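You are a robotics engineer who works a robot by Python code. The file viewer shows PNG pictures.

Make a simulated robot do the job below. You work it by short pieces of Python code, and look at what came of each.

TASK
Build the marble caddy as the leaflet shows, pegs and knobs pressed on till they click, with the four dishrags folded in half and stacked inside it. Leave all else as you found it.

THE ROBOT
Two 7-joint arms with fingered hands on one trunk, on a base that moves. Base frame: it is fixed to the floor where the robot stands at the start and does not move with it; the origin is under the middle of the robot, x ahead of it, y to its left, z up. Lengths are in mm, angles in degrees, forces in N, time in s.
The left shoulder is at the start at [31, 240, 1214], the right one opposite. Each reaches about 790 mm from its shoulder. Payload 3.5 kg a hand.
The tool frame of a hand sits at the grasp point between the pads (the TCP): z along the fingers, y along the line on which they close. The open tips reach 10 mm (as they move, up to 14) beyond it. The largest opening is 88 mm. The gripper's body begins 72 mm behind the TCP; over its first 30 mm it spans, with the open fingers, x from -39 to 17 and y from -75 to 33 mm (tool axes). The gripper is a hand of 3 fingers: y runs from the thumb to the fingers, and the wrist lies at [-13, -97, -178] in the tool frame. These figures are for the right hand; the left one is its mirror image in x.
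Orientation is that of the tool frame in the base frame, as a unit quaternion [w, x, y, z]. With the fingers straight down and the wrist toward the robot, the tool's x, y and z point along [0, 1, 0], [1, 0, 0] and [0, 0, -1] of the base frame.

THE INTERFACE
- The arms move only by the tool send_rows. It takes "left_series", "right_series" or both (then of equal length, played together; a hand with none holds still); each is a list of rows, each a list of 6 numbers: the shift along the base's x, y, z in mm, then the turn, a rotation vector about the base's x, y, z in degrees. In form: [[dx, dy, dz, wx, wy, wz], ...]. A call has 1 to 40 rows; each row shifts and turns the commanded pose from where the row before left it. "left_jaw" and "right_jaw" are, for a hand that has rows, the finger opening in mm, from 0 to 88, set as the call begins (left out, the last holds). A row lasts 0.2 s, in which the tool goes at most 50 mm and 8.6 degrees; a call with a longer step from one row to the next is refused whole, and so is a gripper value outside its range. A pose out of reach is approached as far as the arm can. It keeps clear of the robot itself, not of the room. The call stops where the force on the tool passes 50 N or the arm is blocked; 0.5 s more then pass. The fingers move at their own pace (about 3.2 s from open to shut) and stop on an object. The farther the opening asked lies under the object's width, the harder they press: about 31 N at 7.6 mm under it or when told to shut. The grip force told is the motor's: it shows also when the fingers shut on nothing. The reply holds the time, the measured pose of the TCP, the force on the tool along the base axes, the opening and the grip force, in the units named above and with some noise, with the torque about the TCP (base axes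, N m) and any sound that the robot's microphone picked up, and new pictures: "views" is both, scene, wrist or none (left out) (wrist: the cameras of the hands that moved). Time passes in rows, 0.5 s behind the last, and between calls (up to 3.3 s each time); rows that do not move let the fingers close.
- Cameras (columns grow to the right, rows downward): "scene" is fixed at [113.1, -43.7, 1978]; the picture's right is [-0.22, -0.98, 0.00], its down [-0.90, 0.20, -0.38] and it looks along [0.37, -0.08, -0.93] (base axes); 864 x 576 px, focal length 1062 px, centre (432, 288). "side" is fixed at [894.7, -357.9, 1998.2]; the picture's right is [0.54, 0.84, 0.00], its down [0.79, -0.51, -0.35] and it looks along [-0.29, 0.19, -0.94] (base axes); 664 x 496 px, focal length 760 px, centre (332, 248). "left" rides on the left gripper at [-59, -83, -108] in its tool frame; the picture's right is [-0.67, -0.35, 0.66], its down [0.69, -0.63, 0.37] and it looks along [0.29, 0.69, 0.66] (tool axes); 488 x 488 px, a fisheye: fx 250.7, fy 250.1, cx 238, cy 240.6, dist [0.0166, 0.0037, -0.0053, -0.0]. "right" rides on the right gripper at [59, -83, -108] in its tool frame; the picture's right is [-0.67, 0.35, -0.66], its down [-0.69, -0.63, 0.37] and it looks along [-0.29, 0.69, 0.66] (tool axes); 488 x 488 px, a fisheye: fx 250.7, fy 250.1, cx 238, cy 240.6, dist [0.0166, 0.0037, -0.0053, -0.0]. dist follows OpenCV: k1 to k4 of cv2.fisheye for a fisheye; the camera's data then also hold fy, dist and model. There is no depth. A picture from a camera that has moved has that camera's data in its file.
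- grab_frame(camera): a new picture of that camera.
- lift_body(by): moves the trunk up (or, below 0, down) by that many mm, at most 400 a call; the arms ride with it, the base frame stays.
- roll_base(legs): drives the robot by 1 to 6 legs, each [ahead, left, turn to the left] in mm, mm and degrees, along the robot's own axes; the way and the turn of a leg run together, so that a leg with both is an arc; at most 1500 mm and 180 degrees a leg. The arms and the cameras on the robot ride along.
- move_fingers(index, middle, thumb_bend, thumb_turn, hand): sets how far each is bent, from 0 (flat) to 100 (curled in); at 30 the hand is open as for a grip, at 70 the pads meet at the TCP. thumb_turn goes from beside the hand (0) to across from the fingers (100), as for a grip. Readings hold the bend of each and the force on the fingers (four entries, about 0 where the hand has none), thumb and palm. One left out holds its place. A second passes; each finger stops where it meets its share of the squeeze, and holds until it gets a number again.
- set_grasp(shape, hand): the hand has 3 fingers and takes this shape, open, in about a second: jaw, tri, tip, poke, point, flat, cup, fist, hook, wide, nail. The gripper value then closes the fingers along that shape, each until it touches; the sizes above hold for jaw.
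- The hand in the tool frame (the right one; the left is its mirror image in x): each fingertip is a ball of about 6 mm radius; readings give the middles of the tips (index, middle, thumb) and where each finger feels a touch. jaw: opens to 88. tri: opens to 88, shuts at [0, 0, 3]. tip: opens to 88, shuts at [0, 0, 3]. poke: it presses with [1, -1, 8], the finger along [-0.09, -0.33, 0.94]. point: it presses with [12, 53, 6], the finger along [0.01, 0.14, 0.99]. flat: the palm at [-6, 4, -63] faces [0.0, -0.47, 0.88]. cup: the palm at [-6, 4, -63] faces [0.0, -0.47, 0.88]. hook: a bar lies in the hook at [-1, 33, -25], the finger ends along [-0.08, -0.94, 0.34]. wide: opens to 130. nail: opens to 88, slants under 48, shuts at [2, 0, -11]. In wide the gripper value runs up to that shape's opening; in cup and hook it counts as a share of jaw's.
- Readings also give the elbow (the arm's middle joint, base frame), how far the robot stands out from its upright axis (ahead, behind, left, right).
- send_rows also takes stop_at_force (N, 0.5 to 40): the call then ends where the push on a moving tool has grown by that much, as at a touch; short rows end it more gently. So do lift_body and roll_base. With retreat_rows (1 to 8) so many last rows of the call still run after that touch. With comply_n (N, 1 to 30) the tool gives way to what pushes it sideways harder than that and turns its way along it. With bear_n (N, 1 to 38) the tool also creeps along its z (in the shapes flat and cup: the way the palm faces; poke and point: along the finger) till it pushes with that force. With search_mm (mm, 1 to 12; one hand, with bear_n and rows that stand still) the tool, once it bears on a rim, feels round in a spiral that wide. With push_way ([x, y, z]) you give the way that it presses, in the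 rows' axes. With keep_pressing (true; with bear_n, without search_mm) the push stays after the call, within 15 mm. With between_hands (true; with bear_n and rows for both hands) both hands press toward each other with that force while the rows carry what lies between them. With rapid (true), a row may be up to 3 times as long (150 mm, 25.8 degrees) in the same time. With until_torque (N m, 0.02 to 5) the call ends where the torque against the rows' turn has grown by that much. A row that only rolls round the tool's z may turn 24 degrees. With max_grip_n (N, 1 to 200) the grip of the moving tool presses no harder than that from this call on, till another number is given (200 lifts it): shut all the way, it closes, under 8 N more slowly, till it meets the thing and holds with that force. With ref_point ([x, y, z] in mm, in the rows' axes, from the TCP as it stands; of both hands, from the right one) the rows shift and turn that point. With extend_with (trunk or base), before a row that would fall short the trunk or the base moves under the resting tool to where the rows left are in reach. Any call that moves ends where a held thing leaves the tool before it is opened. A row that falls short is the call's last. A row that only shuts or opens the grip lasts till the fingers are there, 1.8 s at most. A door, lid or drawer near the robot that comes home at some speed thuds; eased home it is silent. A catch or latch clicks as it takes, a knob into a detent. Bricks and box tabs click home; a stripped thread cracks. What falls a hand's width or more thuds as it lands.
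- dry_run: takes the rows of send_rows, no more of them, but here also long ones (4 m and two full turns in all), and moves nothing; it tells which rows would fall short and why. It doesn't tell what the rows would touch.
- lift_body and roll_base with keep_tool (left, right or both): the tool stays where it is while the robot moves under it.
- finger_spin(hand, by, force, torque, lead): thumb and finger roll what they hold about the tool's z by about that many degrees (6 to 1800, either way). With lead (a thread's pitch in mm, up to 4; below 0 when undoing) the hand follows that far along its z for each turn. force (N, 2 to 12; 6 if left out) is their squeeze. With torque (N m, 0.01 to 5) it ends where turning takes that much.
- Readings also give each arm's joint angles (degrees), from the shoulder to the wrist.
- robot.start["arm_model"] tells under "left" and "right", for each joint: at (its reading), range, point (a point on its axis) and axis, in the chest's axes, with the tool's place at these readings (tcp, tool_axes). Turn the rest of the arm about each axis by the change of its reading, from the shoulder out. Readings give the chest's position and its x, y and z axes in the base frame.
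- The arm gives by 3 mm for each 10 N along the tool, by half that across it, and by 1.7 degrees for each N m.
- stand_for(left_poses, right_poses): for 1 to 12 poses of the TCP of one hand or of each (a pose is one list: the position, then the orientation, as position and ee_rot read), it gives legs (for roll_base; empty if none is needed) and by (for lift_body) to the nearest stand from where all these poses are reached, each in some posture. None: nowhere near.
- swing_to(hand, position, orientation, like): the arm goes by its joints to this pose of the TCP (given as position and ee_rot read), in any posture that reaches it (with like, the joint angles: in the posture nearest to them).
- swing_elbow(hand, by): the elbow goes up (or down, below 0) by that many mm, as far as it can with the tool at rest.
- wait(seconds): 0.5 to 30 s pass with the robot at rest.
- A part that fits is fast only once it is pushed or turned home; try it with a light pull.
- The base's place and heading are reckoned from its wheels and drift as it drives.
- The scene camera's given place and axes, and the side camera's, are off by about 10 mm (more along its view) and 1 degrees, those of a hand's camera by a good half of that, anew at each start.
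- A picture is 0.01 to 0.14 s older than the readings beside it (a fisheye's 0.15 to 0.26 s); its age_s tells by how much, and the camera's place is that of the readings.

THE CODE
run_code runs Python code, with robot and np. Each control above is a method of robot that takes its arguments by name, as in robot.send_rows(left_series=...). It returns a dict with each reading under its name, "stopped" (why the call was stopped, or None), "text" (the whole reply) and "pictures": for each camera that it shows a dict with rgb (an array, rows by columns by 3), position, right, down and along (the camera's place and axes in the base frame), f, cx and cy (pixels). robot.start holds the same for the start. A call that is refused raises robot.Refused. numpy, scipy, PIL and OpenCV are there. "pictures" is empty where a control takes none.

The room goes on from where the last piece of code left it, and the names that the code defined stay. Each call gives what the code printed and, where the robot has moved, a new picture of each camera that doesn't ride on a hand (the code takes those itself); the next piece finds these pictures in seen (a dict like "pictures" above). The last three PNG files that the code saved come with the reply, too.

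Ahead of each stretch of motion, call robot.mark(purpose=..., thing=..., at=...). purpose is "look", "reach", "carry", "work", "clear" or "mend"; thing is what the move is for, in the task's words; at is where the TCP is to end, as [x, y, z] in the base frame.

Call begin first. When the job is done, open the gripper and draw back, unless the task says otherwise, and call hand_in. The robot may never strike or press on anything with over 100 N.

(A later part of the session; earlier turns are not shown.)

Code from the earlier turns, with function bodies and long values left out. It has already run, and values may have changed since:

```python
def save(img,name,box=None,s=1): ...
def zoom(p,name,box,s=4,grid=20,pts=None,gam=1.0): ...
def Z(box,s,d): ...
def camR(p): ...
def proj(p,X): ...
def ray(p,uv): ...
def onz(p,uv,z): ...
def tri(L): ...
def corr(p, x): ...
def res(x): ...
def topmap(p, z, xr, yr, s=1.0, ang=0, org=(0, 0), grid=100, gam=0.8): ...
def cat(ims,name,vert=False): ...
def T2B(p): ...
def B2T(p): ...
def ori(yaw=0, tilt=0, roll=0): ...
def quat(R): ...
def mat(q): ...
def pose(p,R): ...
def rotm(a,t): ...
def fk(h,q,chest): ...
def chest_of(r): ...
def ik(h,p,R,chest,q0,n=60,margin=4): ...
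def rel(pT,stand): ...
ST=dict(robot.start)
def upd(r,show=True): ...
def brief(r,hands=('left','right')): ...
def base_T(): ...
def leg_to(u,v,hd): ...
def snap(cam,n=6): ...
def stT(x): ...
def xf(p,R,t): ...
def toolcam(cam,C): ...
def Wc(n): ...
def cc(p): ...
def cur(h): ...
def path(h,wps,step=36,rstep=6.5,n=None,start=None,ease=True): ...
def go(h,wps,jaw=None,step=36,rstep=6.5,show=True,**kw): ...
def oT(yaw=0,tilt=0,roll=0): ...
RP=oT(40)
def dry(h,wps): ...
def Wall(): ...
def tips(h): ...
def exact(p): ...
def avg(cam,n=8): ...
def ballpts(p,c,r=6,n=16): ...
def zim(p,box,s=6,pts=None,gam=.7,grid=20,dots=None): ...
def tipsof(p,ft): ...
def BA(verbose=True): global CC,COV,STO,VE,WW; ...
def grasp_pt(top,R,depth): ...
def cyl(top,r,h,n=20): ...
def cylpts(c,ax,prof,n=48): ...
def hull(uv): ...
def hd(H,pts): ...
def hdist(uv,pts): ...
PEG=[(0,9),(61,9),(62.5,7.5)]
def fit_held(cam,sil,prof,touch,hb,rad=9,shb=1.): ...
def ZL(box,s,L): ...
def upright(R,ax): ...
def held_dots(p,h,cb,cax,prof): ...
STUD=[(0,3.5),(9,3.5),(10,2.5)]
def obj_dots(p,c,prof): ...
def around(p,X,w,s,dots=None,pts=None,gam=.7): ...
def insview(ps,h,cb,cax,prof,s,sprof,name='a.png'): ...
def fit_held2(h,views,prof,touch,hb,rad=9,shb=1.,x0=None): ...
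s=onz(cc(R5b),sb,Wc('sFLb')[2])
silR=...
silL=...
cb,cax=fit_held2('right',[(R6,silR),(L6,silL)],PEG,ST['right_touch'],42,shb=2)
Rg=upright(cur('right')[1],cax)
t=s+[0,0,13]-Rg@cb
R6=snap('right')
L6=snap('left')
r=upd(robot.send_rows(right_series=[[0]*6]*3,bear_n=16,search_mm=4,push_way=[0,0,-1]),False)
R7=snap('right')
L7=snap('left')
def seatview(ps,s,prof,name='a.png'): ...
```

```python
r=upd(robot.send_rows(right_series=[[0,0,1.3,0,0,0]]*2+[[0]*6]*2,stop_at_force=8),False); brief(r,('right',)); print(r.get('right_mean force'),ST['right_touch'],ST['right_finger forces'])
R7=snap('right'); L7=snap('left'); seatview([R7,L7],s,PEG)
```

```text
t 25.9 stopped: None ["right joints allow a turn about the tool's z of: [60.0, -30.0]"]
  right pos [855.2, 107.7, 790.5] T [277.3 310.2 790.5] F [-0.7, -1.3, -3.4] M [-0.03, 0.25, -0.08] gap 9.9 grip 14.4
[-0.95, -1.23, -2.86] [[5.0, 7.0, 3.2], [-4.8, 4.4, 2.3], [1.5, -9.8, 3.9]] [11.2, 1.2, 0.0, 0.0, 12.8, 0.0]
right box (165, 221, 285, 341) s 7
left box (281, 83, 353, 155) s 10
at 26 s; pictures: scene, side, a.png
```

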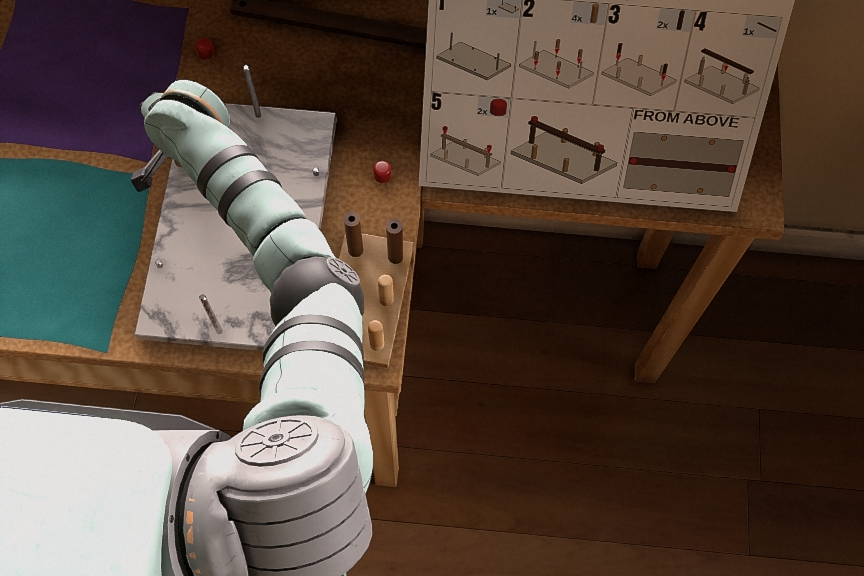

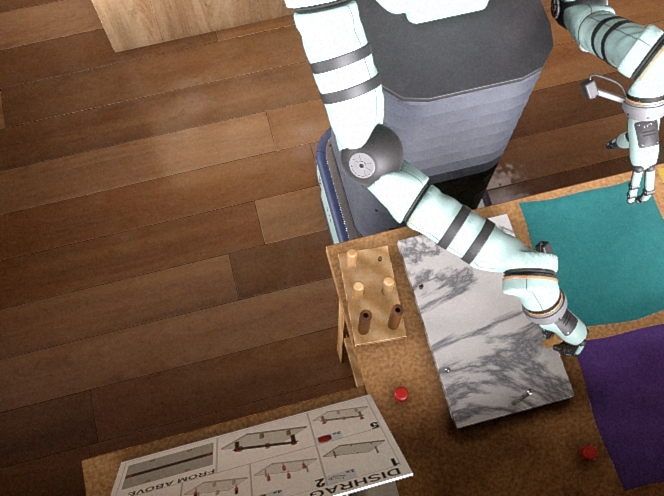

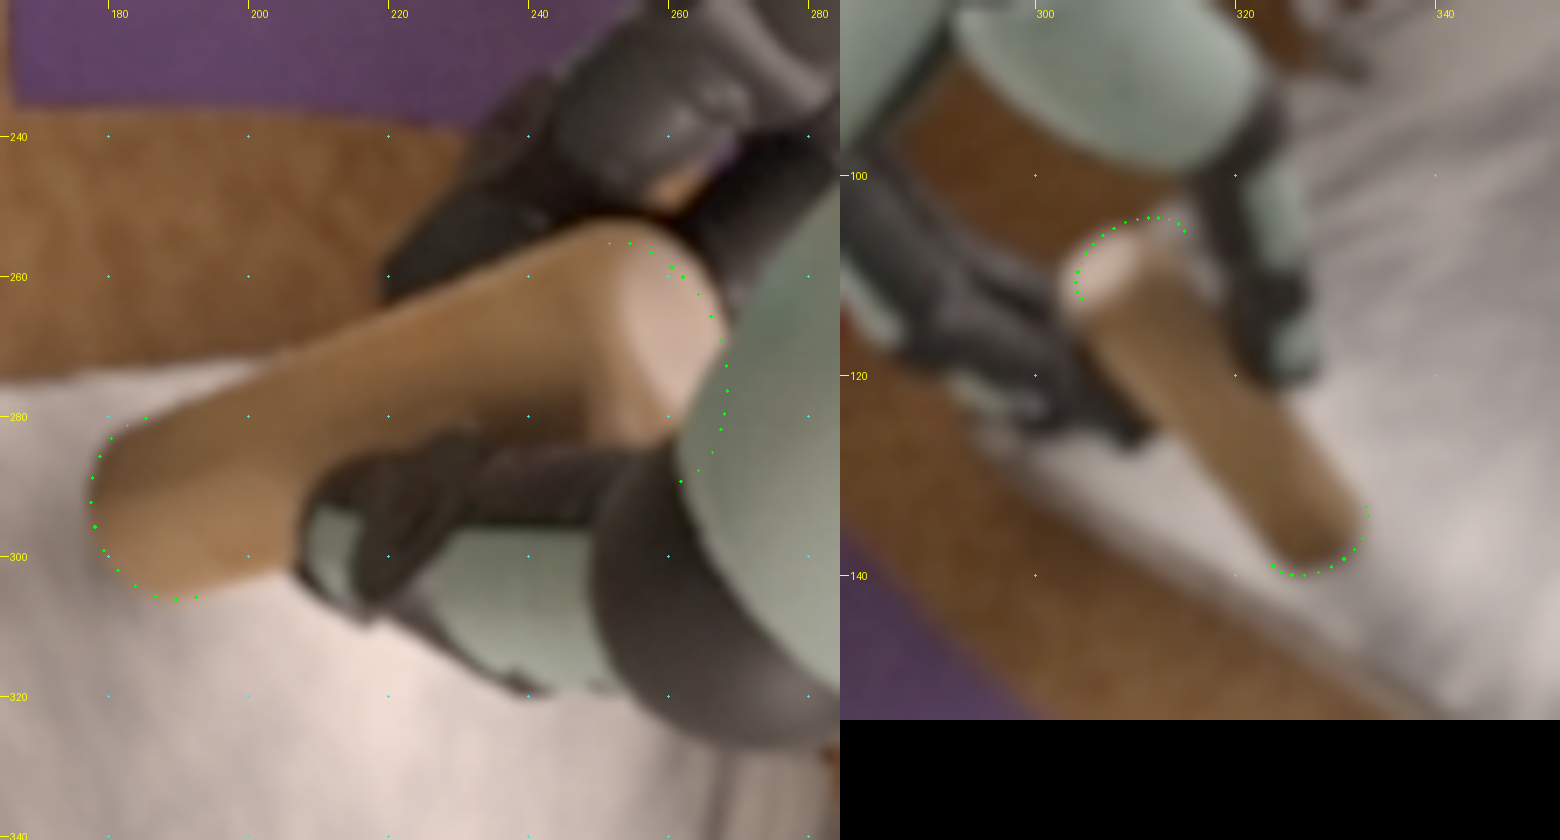

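```python
def Tp(u,v,z): return T2B([u,v,z])
def still(n): return [[0.]*6]*n
def send(h,rows,jaw=None,show=True,**kw):
    a={h+'_series':rows}
    if jaw is not None: a[h+'_jaw']=jaw
    r=upd(robot.send_rows(**a,**kw),False)
    if show: brief(r,(h,))
    return r
OFF=np.array([-1.5,0.2,0])
def release_up(h,dz=42,jaw=36):
    p,R=cur(h)
    robot.mark(purpose='clear',thing='peg',at=(p+[0,0,dz]).tolist())
def fetch(name,depth=18,R=RP,thing='peg',zhi=862,jaw=36):
    p,R0=cur('right'); t=grasp_pt(Wc(name),R,depth)
    robot.mark(purpose='reach',thing=thing,at=t.tolist())
    a=p+[0,0,38]; b=t+[0,0,42]; m=(a+b)/2; m[2]=max(zhi,a[2]+10,b[2]+10)
    a2=a+.15*(b-a); a2[2]=m[2]-6; b2=b+.12*(a-b); b2[2]=m[2]-8
    rows=still(2)+path('right',[(a,R0),(a2,R0),(m,R),(b2,R),(b,R),(t+[0,0,25],R)],step=36)
    r=send('right',rows,jaw,show=False)
    if r['stopped']: brief(r); return
    r=go('right',[(t,R)],step=14); print('err',t-cur('right')[0])
    return t
t=fetch('gML')
R8=snap('right')
cat([around(R8,Wc('gML')-[0,0,25],60,7,obj_dots(R8,Wc('gML')-[0,0,62.5],PEG))],'a.png')
```

```text
t 32.2 stopped: None ["right joints allow a turn about the tool's z of: [90.0, -250.0]"]
  right pos [624.8, -64.8, 783.1] T [112.8  74.  783.1] F [1.2, -0.7, 0.5] M [-0.04, 0.35, 0.02] gap 35.4 grip 0.0
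err [ 0.41 -0.01  0.91]
right box (167, 222, 287, 342) s 7
at 32 s; pictures: scene, side, a.png
```

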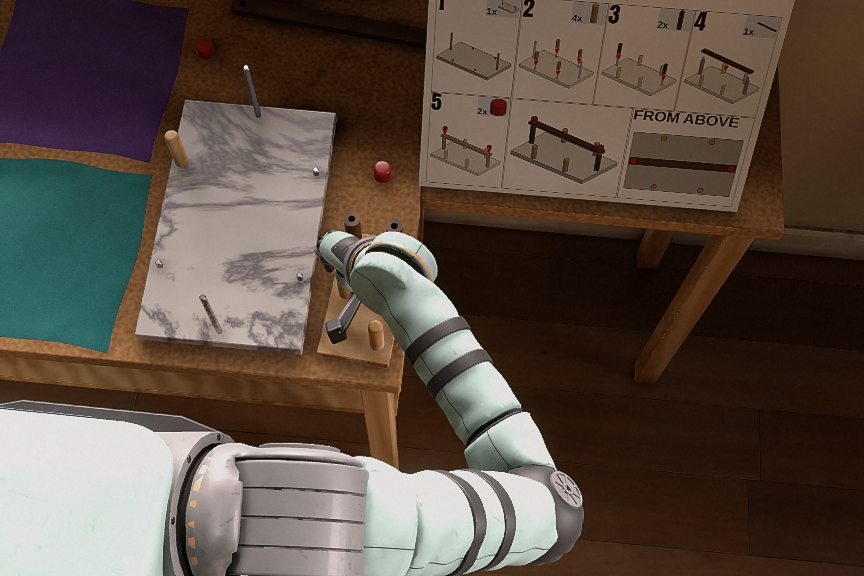

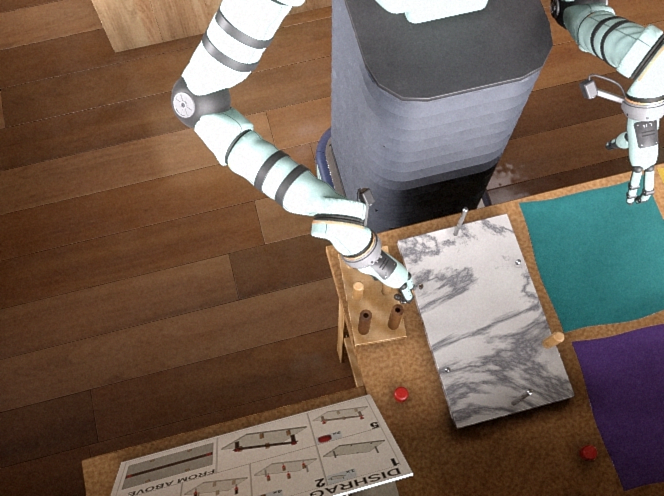

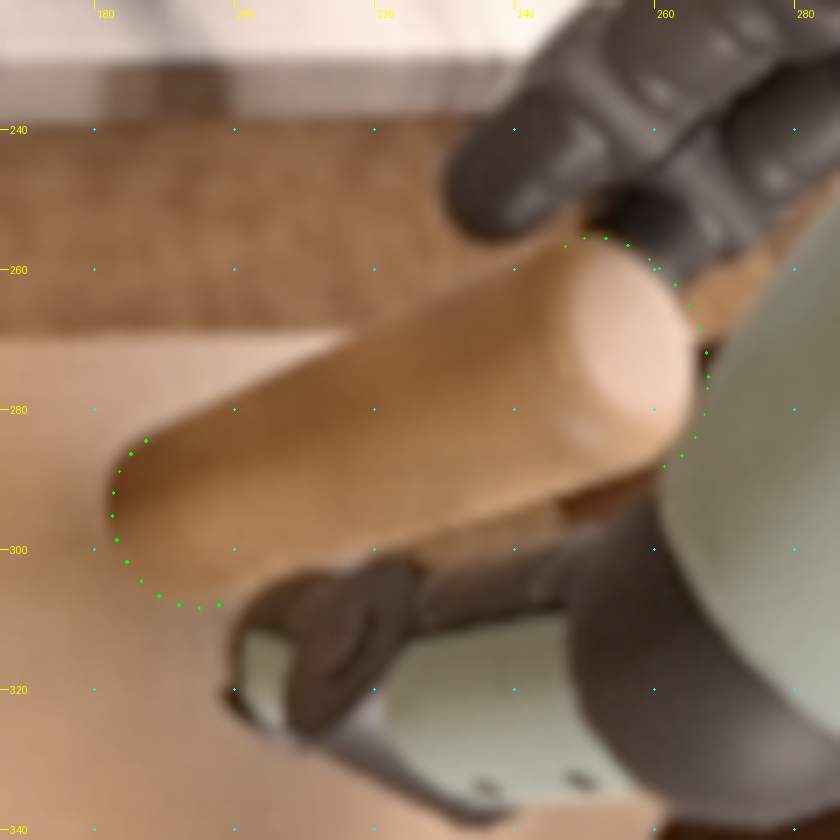

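```python
def grip(h,n=13,rows=6,jaw=0):
    r=send(h,still(rows),jaw,max_grip_n=n); print(ST.get(h+'_touch'),ST[h+'_finger forces']); return r
def carry_peg(stud,via,hover=22,thing='peg',hb=44):
    p,R=cur('right'); s=Wc(stud); t=s-R@np.array([0,0,hb])+[0,0,hover]
    robot.mark(purpose='carry',thing=thing,at=(t-[0,0,hover]).tolist())
    rows=[[0,0,3,0,0,0],[0,0,8,0,0,0]]+path('right',[(p+[0,0,32],R)]+[(v,R) for v in via]+[(t+[0,0,10],R),(t,R)],start=(p+[0,0,11],R))
    r=send('right',rows); print('err',t-cur('right')[0],ST.get('right_touch'),ST['right_finger forces'])
    return s
def pegpics(s):
    global RA,LA
    RA=snap('right'); LA=snap('left')
    u,v=proj(cc(LA),s+[0,0,45])[0]; global BL; BL=(int(u-30),int(v-30),int(u+30),int(v+30)); print('left box',BL)
    cat([zim(RA,(160,230,280,320),8,dots=obj_dots(RA,s,STUD)),zim(LA,BL,12,dots=obj_dots(LA,s,STUD))],'a.png')
r=grip('right')
if ST['right_gripper_force']>8 and ST['right_finger_gap']>5:
    s=carry_peg('sFRb',[Tp(135,105,846),Tp(220,132,842)])
    pegpics(s)
```

```text
t 34.8 stopped: None ["right joints allow a turn about the tool's z of: [90.0, -250.0]"]
  right pos [624.6, -65.0, 783.6] T [112.6  73.8 783.6] F [1.6, -0.1, 0.1] M [0.04, 0.25, -0.05] gap 8.5 grip 8.9
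[[3.9, 6.6, 3.8], [-7.5, 5.5, 3.3], [0.2, -9.0, 2.7]] [6.7, 3.2, 0.0, 0.0, 9.6, 0.1]
t 37.5 stopped: None ["right joints allow a turn about the tool's z of: [130.0, -50.0]"]
  right pos [796.3, -60.8, 815.3] T [274.3 131.7 815.3] F [1.3, 0.5, -1.2] M [-0.07, 0.24, -0.07] gap 8.2 grip 8.5
err [ 0.32 -0.51  0.2 ] [[2.4, 7.3, 3.8], [-6.9, 5.4, 2.3], [0.4, -9.7, 2.9]] [8.7, 4.3, 0.0, 0.0, 10.7, 0.0]
left box (354, 19, 414, 79)
at 37 s; pictures: scene, side, a.png
```

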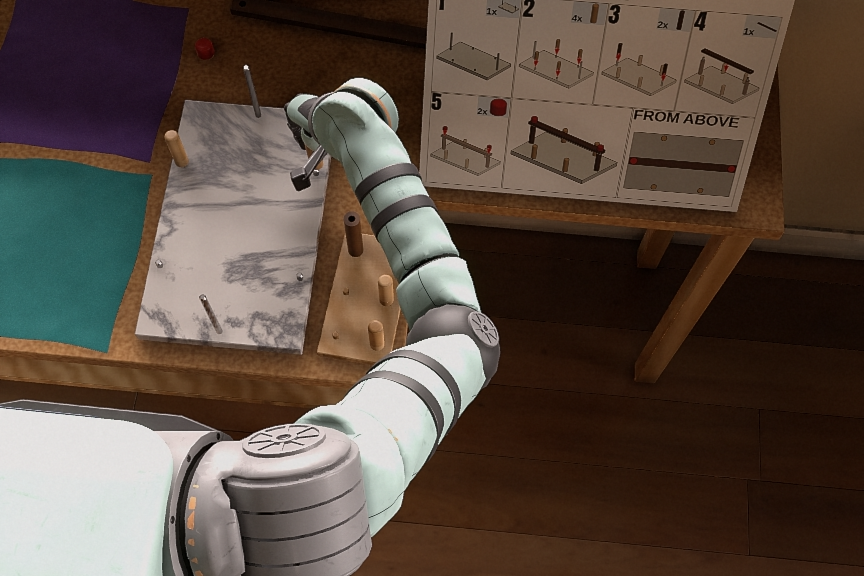

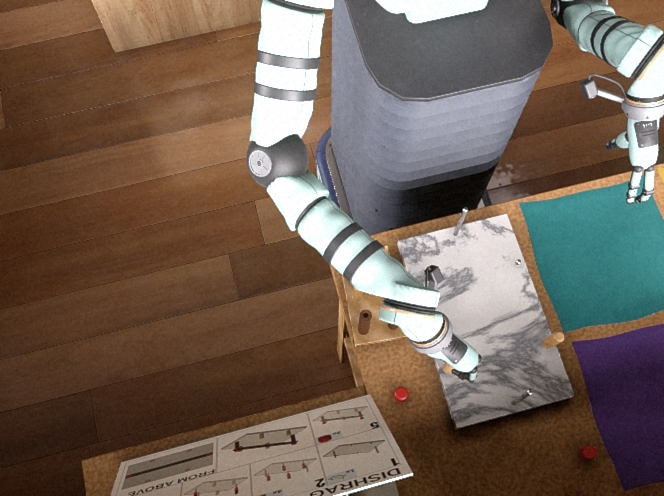

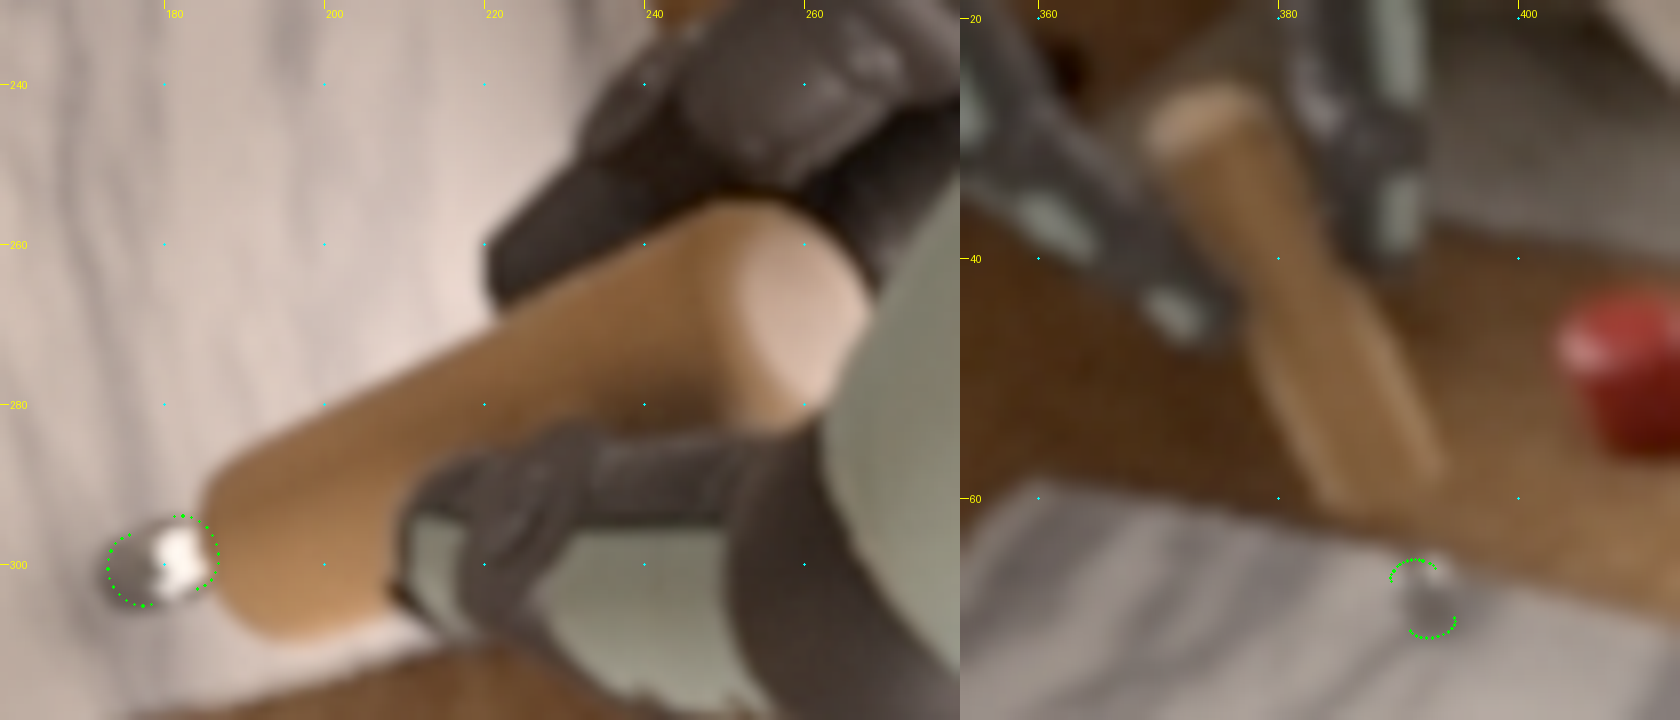

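```python
def pull_check(h='right',dz=3.0):
    z0=cur(h)[0][2]; f0=ST[h+'_contact_force'][2]
    r=send(h,[[0,0,dz/2,0,0,0]]*2+still(2),stop_at_force=9,show=False)
    print('pull: rose',round(cur(h)[0][2]-z0,1),'of',dz,'force',f0,'->',r.get(h+'_mean force',ST[h+'_contact_force']),r['stopped'])
def insert(s,cb,cax,thing='peg',h='right',gap=13,bear=16,search=4):
    Rg=upright(cur(h)[1],cax); t=s+[0,0,gap]-Rg@cb; print('shift',t-cur(h)[0])
    go(h,[(t,Rg)],step=6,rstep=3,show=False); e=t-cur(h)[0]; print('err',e)
    robot.mark(purpose='work',thing=thing,at=(t-[0,0,gap]).tolist())
    r=send(h,still(3),bear_n=bear,search_mm=search,push_way=[0,0,-1]); print('end-start',cur(h)[0]-t,ST.get(h+'_touch'))
    return r
silR=ZL((160,230),8,[(225,460),(340,400),(500,318),(660,228),(735,197),(790,208),(835,245),(868,300),(200,510),(215,595),(255,637),(300,642),(380,617)])
silL=ZL((354-.8,19),12,[(183,135),(215,100),(270,85),(220,230),(300,385),(360,500),(410,300),(460,400),(487,465)])
fit_held2('right',[(RA,silR)],PEG,ST['right_touch'],44,shb=1.5)
cb,cax=fit_held2('right',[(RA,silR),(LA,silL)],PEG,ST['right_touch'],44,shb=1.5)
s2=onz(cc(RA),ZL((160,230),8,[(139,573)])[0],s[2]); print('stud',s2-s); s=s+.7*(s2-s)
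r=insert(s,cb,cax)
if 'snap' in r['text'] or 'click' in r['text']: pull_check()
RA=snap('right'); LA=snap('left'); seatview([RA,LA],s,PEG)
```

```text
bottom [-2.04 -0.44 40.55] axis [0.041, -0.005, -0.999] tilt 2.3 res [-2.3 -0.  -0.5 -0.7  0.5 -0.1  0.4  0.2  0.1 -0.5  0.   0.7 -0.7 -0.9 -0.9 -0.3  0.2]
bottom [-2.19 -0.17 41.08] axis [0.038, 0.002, -0.999] tilt 2.2 res [-1.9 -0.1 -0.5 -0.7  0.5 -0.2  0.2  0.1  0.  -0.5  0.1  0.8 -0.6 -0.7  1.8  0.5 -0.1  2.2  1.6  1.1 -0.4  0.1 -0.1 -1.6 -1.2  1.1]
stud [-0.31 -0.18  0.  ]
shift [ -0.25   0.15 -11.67]
err [-0.65  0.15  0.23]
t 47.1 stopped: stopped in row 3 (right hand): it sank and bears again, or is held from two sides; the commanded pose is now the measured one ["right joints allow a turn about the tool's z of: [110.0, -40.0]", 'the right tool went since the first touch: [1.2, 14.8, -39.2]', 'heard: snap', 'stopped in row 3 (right hand): it sank and bears again, or is held from two sides; the commanded pose is now the measured one']
  right pos [797.9, -46.2, 758.4] T [271.3 146.1 758.4] F [-0.9, 1.7, 3.0] M [-0.12, -0.04, -0.27] gap 3.4 grip 13.1
end-start [  1.85  14.45 -45.23] [None, [-10.8, 0.1, 2.7], [-4.0, -10.7, -15.1]]
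pull: rose 1.2 of 3.0 force 3.0 -> [0.19, 2.75, -0.98] None
right box (219, 231, 339, 351) s 7
left box (350, 16, 422, 88) s 10
at 48 s; pictures: scene, side, a.png
```

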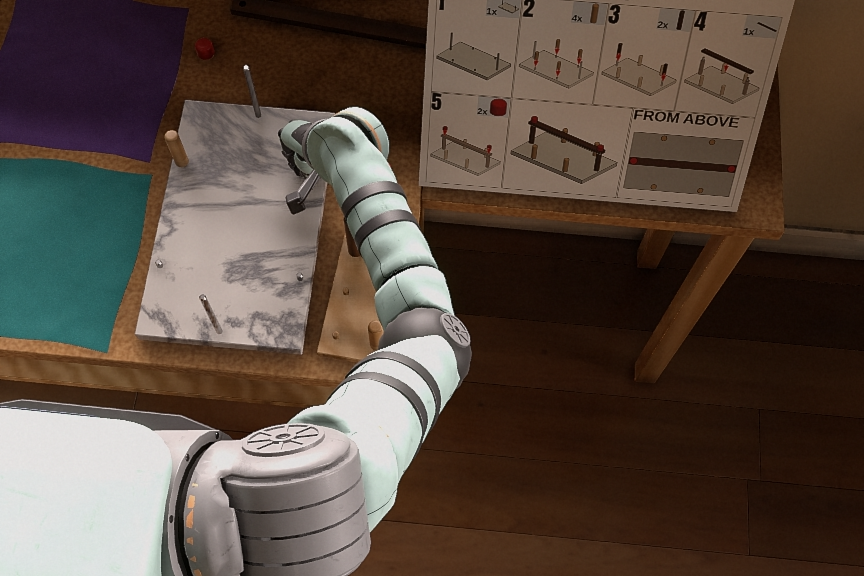

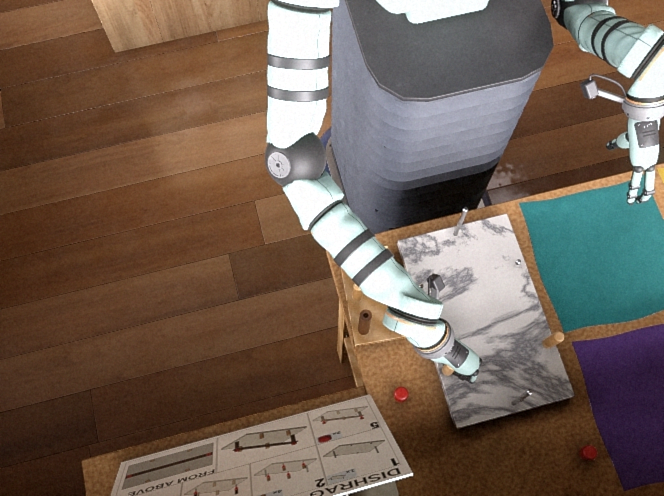

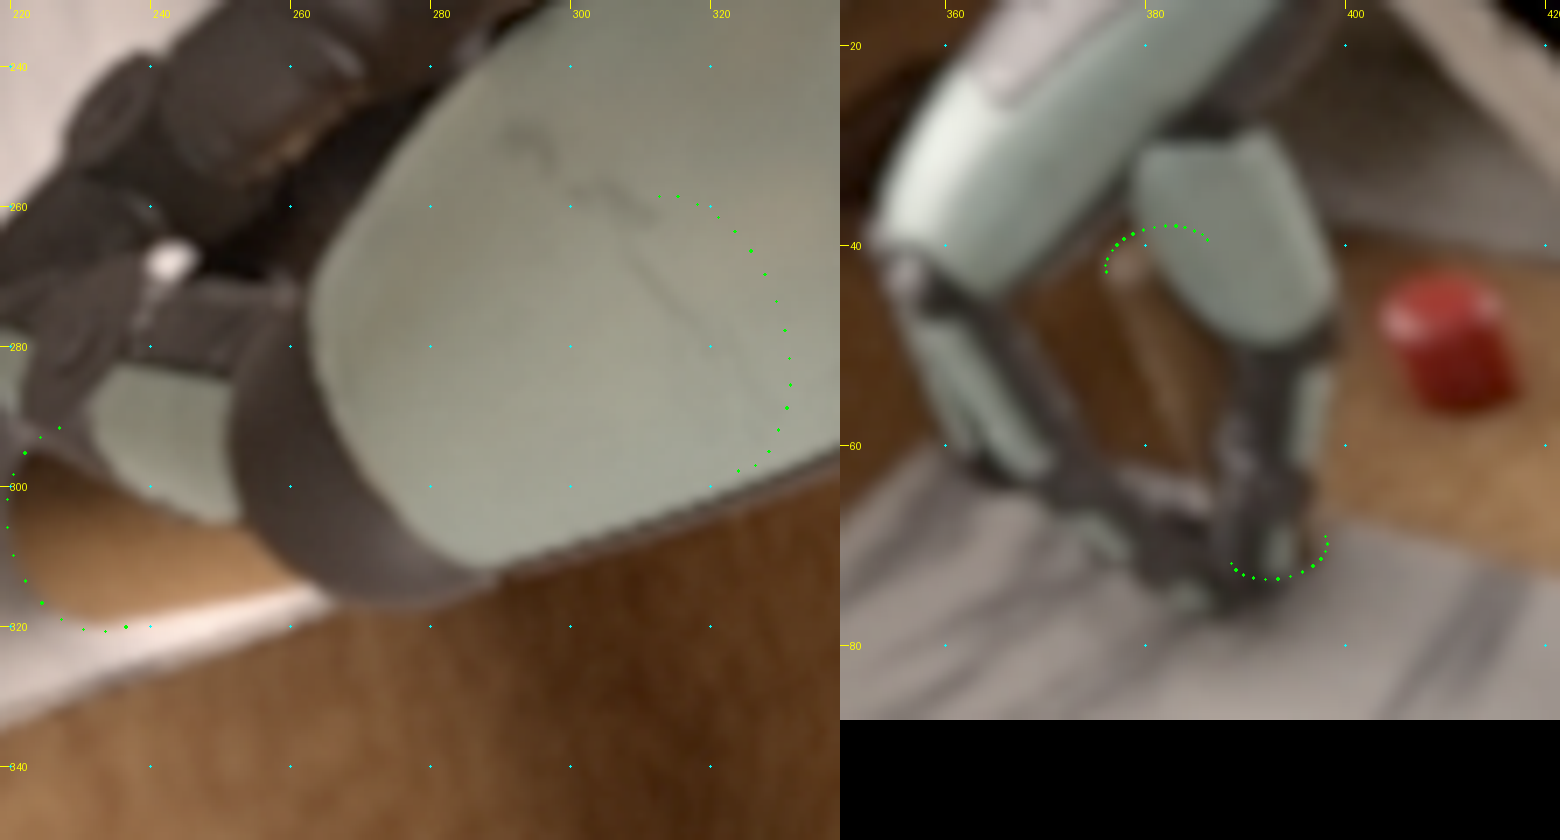

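```python
p,R=cur('right')
robot.mark(purpose='mend',thing='peg',at=(s+[0,0,44]).tolist())
t=s+[0,0,44]-RP@OFF
rows=[np.r_[R@[1.5,0,0]+[0,0,1],0,0,0].tolist()]*2+still(2)
rows+=path('right',[(p+R@[2,0,0]+[0,0,10],R),(t-[0,0,12]+R@[3,0,0],RP),(t,RP)],start=(p+R@[3,0,0]+[0,0,2],R),step=10)
r=send('right',rows,36,stop_at_force=15); print(t-cur('right')[0])
RA=snap('right'); LA=snap('left'); seatview([RA,LA],s,PEG)
```

```text
t 50.9 stopped: None ["right joints allow a turn about the tool's z of: [120.0, -50.0]"]
  right pos [795.1, -61.6, 794.0] T [273.4 130.6 794. ] F [0.1, 0.2, 1.6] M [-0.07, 0.27, -0.19] gap 35.4 grip 0.1
[ 0.35  1.64 -0.5 ]
right box (164, 220, 284, 340) s 7
left box (350, 16, 422, 88) s 10
at 51 s; pictures: scene, side, a.png
```

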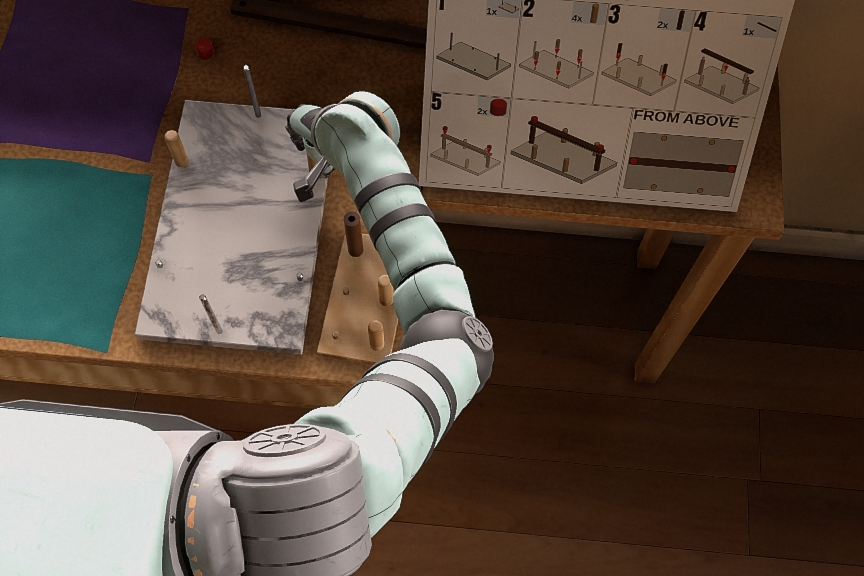

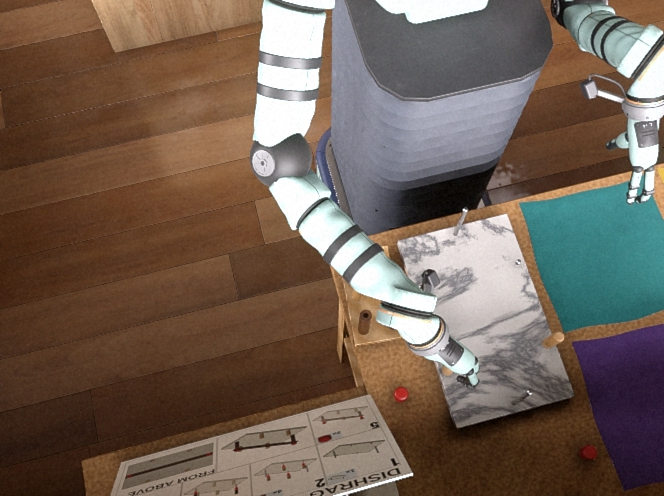

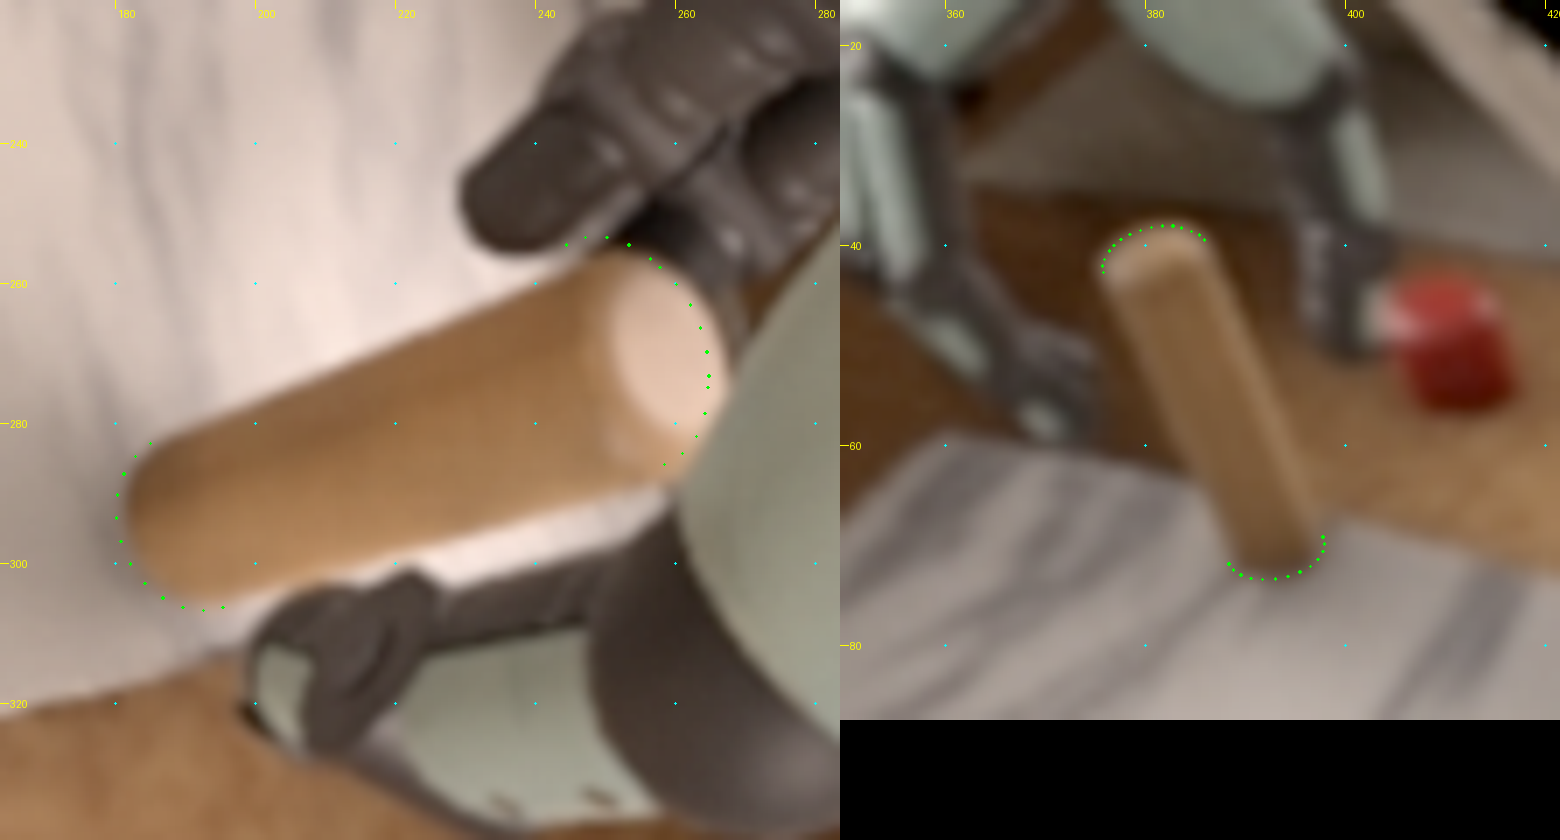

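```python
robot.mark(purpose='work',thing='peg',at=cur('right')[0].tolist())
r=grip('right',15,6)
pull_check(dz=2.4)
RA=snap('right'); LA=snap('left'); seatview([RA,LA],s,PEG); print(ST['right_gripper_force'],ST['right_touch'])
```

```text
t 53.6 stopped: None ["right joints allow a turn about the tool's z of: [120.0, -50.0]"]
  right pos [795.3, -61.4, 794.3] T [273.6 130.8 794.3] F [-0.3, 1.1, 1.7] M [-0.13, 0.23, -0.15] gap 7.5 grip 10.1
[[3.6, 8.2, 3.7], [-7.1, 5.7, 2.0], [0.0, -9.3, 3.3]] [9.1, 3.4, 0.0, 0.0, 12.0, 0.0]
pull: rose 0.7 of 2.4 force 1.7 -> [0.29, 1.23, -2.5] None
right box (163, 221, 283, 341) s 7
left box (350, 16, 422, 88) s 10
14.7 [[4.1, 8.1, 3.9], [-7.6, 6.2, 3.2], [-0.1, -8.5, 3.0]]
at 55 s; pictures: scene, side, a.png
```

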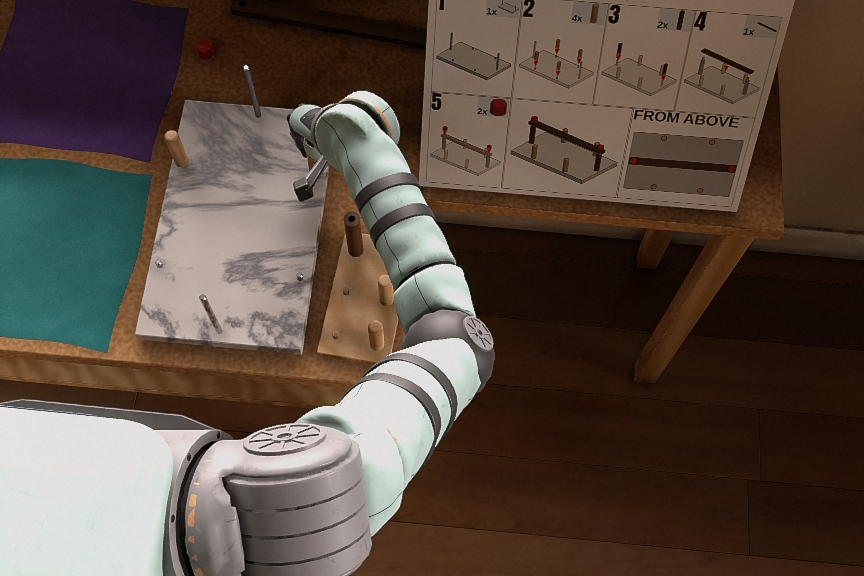

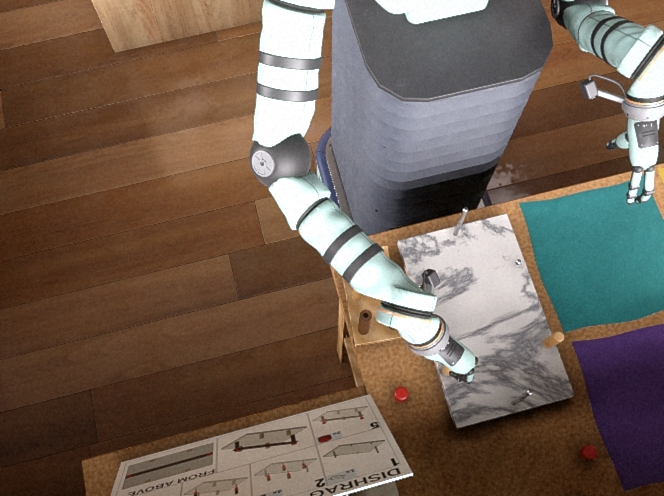

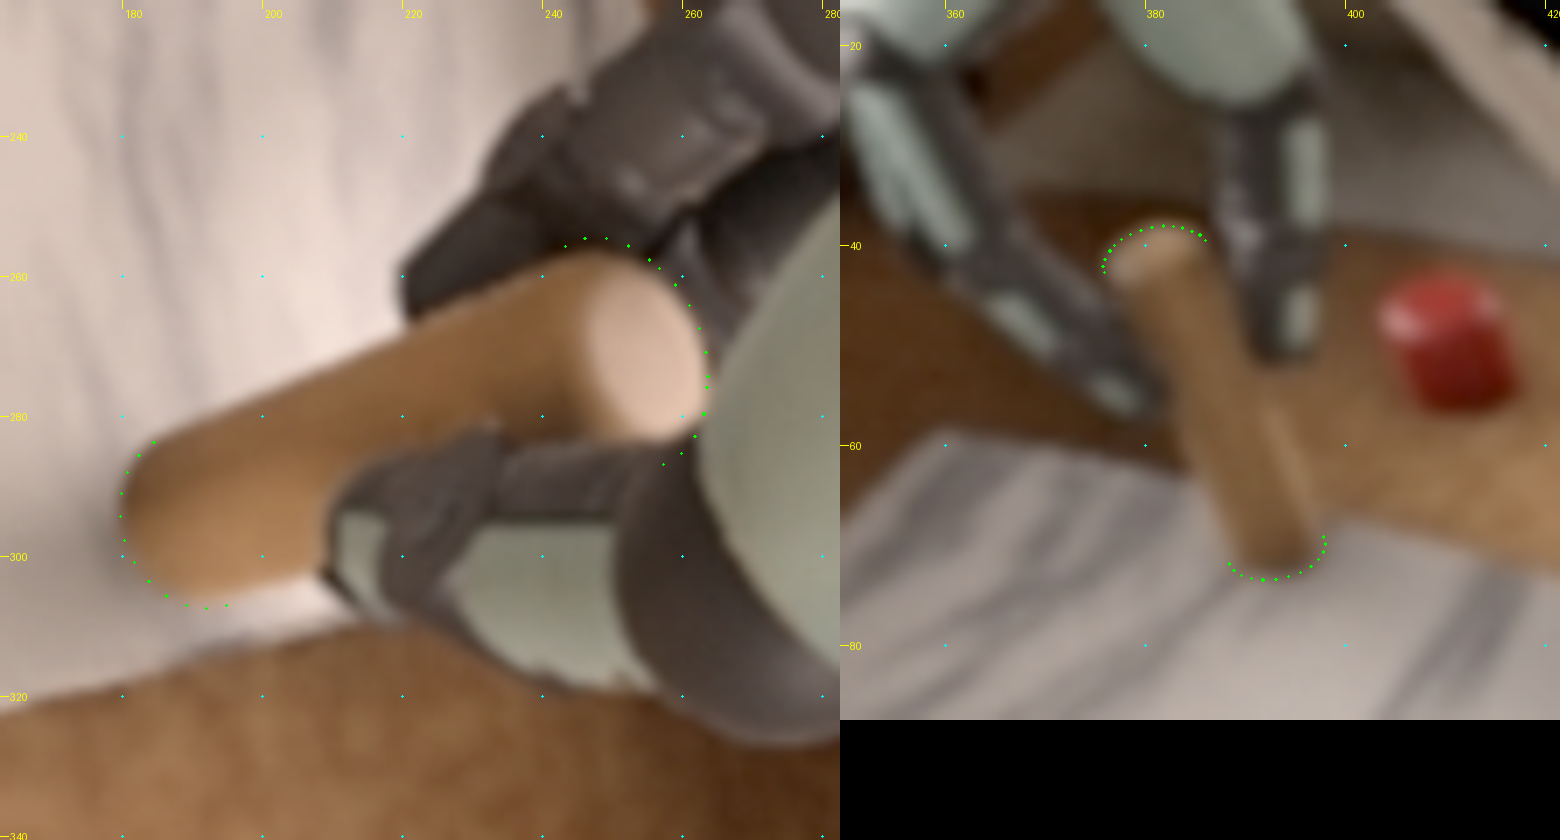

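```python
t=fetch('gNR',zhi=868)
r=grip('right',15,7)
if ST['right_gripper_force']>7 and ST['right_finger_gap']>5:
    s=carry_peg('sNLb',[Tp(85,85,835),Tp(130,190,840),Tp(130,280,832)],hb=42)
    print(ST['right_gripper_force'])
    pegpics(s)
```

```text
t 60.7 stopped: None ["right joints allow a turn about the tool's z of: [90.0, -260.0]"]
  right pos [550.2, -89.2, 784.3] T [ 49.6  27.5 784.3] F [-0.2, -1.4, 0.1] M [0.06, 0.07, -0.03] gap 33.7 grip 0.0
err [-0.7   0.53 -0.26]
t 63.4 stopped: None ["right joints allow a turn about the tool's z of: [90.0, -260.0]"]
  right pos [550.0, -88.8, 784.4] T [ 49.3  27.8 784.4] F [-0.2, -1.0, -0.2] M [0.05, 0.0, -0.01] gap 8.5 grip 10.5
[[3.3, 6.8, 3.9], [-6.3, 4.8, 3.0], [-1.1, -9.5, 2.7]] [8.4, 3.1, 0.0, 0.1, 10.3, 0.0]
t 67.3 stopped: None ["right joints allow a turn about the tool's z of: [40.0, -140.0]"]
  right pos [711.6, 155.5, 813.5] T [126.  310.5 813.5] F [1.0, 0.1, 0.9] M [-0.04, 0.12, 0.01] gap 7.1 grip 15.4
err [-0.27  0.4   0.21] [[2.4, 8.5, 4.4], [-7.3, 6.6, 3.7], [-1.1, -8.7, 3.1]] [12.6, 6.3, 0.0, 0.0, 15.3, 0.1]
15.4
left box (365, 128, 425, 188)
at 67 s; pictures: scene, side, a.png
```

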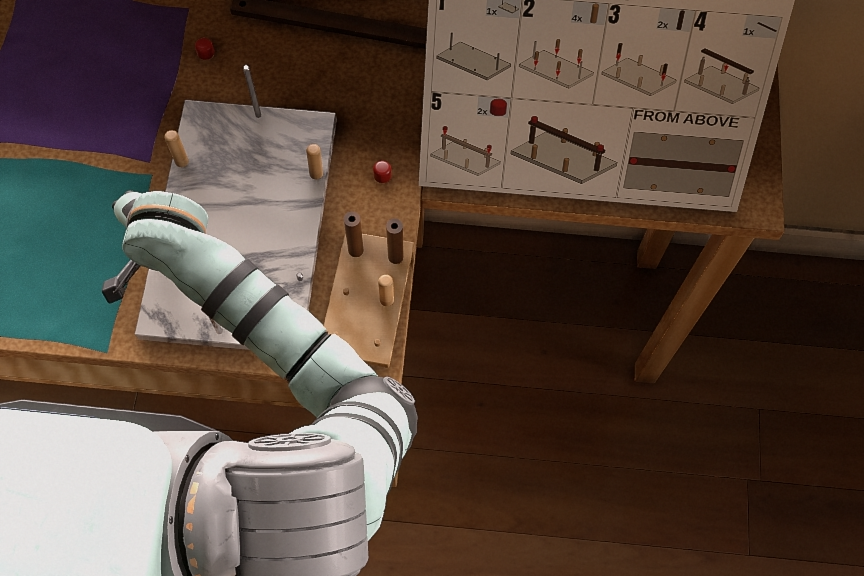

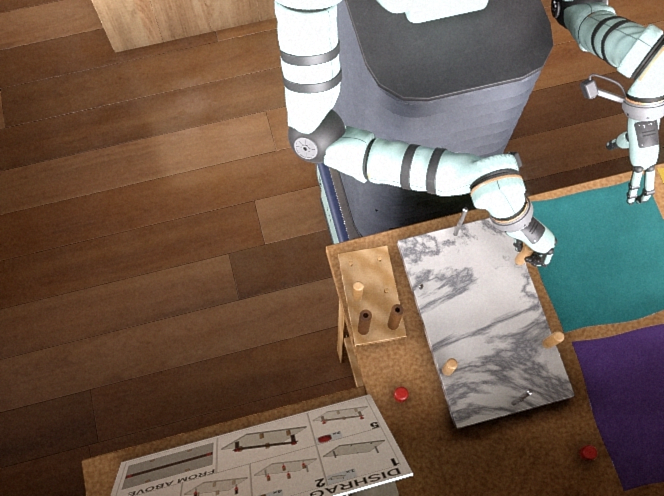

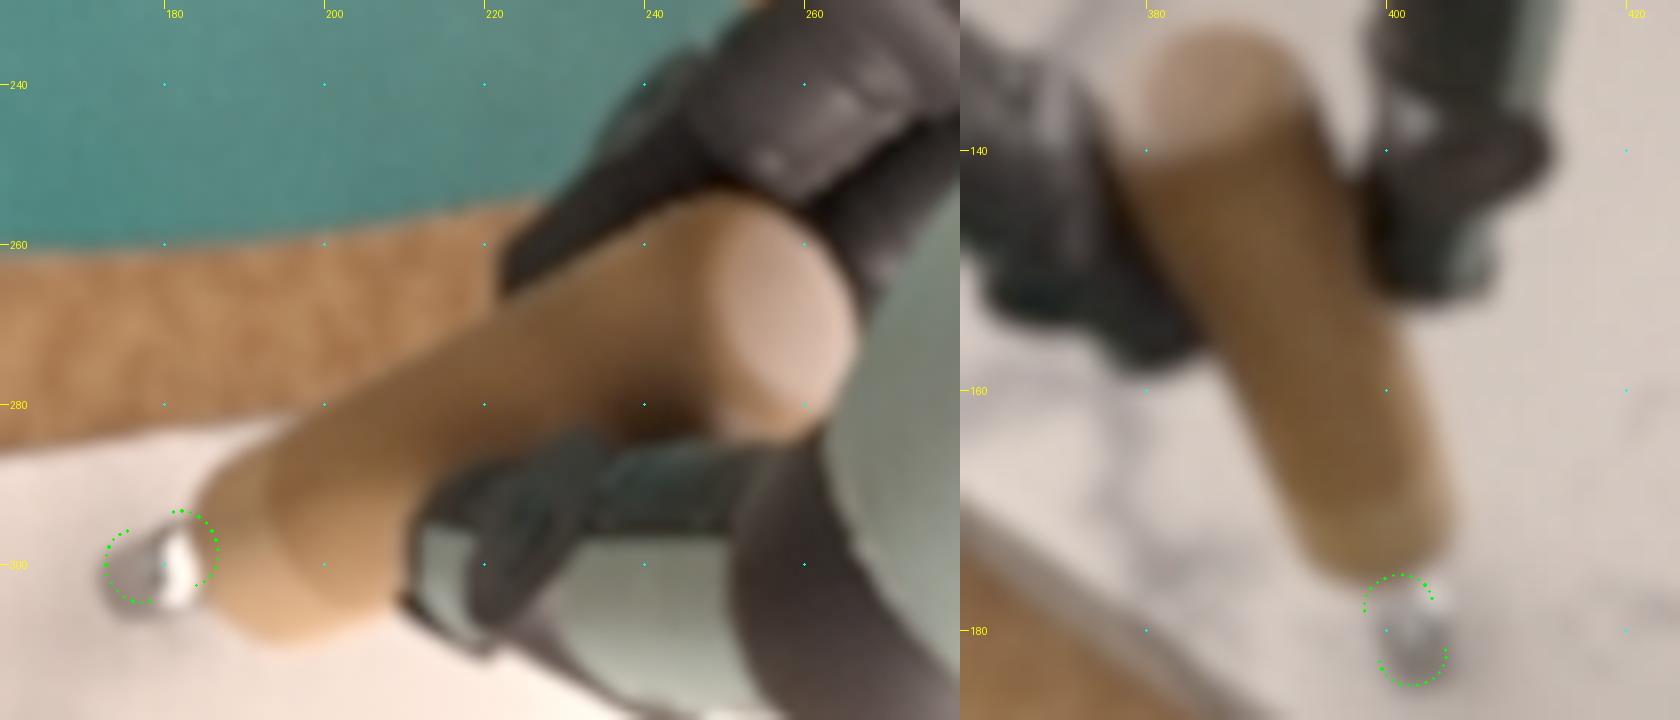

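```python
def insert2(s,cb,cax,thing='peg',h='right',gap=12,extra=6,stop=20):
    Rg=upright(cur(h)[1],cax); t=s+[0,0,gap]-Rg@cb; print('shift',t-cur(h)[0])
    go(h,[(t,Rg)],step=6,rstep=3,show=False); e=t-cur(h)[0]; print('err',e)
    robot.mark(purpose='work',thing=thing,at=(t-[0,0,gap]).tolist())
    D=gap+extra-e[2]; n=int(np.ceil(D/2.2))
    rows=[[0,0,-D/n,0,0,0] for i in range(n)]; rows[0][0]=float(.7*e[0]); rows[0][1]=float(.7*e[1])
    r=send(h,rows+still(1),stop_at_force=stop); print('end-start',cur(h)[0]-t,ST.get(h+'_touch'))
    return r
silR=ZL((160,230),8,[(220,462),(300,412),(450,328),(640,228),(720,190),(780,207),(830,255),(860,335),(194,515),(212,605),(250,640),(290,647),(380,620)])
silL=ZL((365-.3,128),12,[(155,85),(200,38),(265,23),(330,55),(375,160),(445,345),(485,460),(497,525),(470,575),(400,597),(345,555),(275,400),(170,190)])
cb,cax=fit_held2('right',[(RA,silR),(LA,silL)],PEG,ST['right_touch'],42,shb=1.5)
s2=onz(cc(RA),ZL((160,230),8,[(137,580)])[0],s[2]); print('stud',s2-s); s=s+.7*(s2-s)
r=insert2(s,cb,cax)
RA=snap('right'); LA=snap('left'); seatview([RA,LA],s,PEG)
```

```text
bottom [-2.51  0.13 43.21] axis [0.048, 0.025, -0.999] tilt 3.1 res [ 0.8  0.1  0.8  0.7 -0.6 -0.5  0.1  0.2  0.4 -0.9  0.1  0.5 -0.2  0.4 -0.1 -0.5 -1.  -1.8 -1.4 -0.9 -1.  -0.7  0.2  0.6 -0.6 -0.5  0.6 -1.7 -0.6  1.4]
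stud [-0.93 -1.01  0.  ]
shift [-2.5  -0.33 -8.53]
err [ 0.1  -0.33 -0.53]
t 70.7 stopped: None ["right joints allow a turn about the tool's z of: [40.0, -130.0]", 'heard: snap']
  right pos [709.6, 155.9, 790.9] T [124.  310.2 790.9] F [1.1, -0.5, 10.2] M [0.3, 0.18, -0.08] gap 7.5 grip 14.7
end-start [  0.5    0.73 -14.07] [[2.1, 6.8, 4.3], [-6.9, 4.6, 3.3], [-2.1, -9.8, 2.8]]
right box (168, 221, 288, 341) s 7
left box (361, 126, 433, 198) s 10
at 71 s; pictures: scene, side, a.png
```

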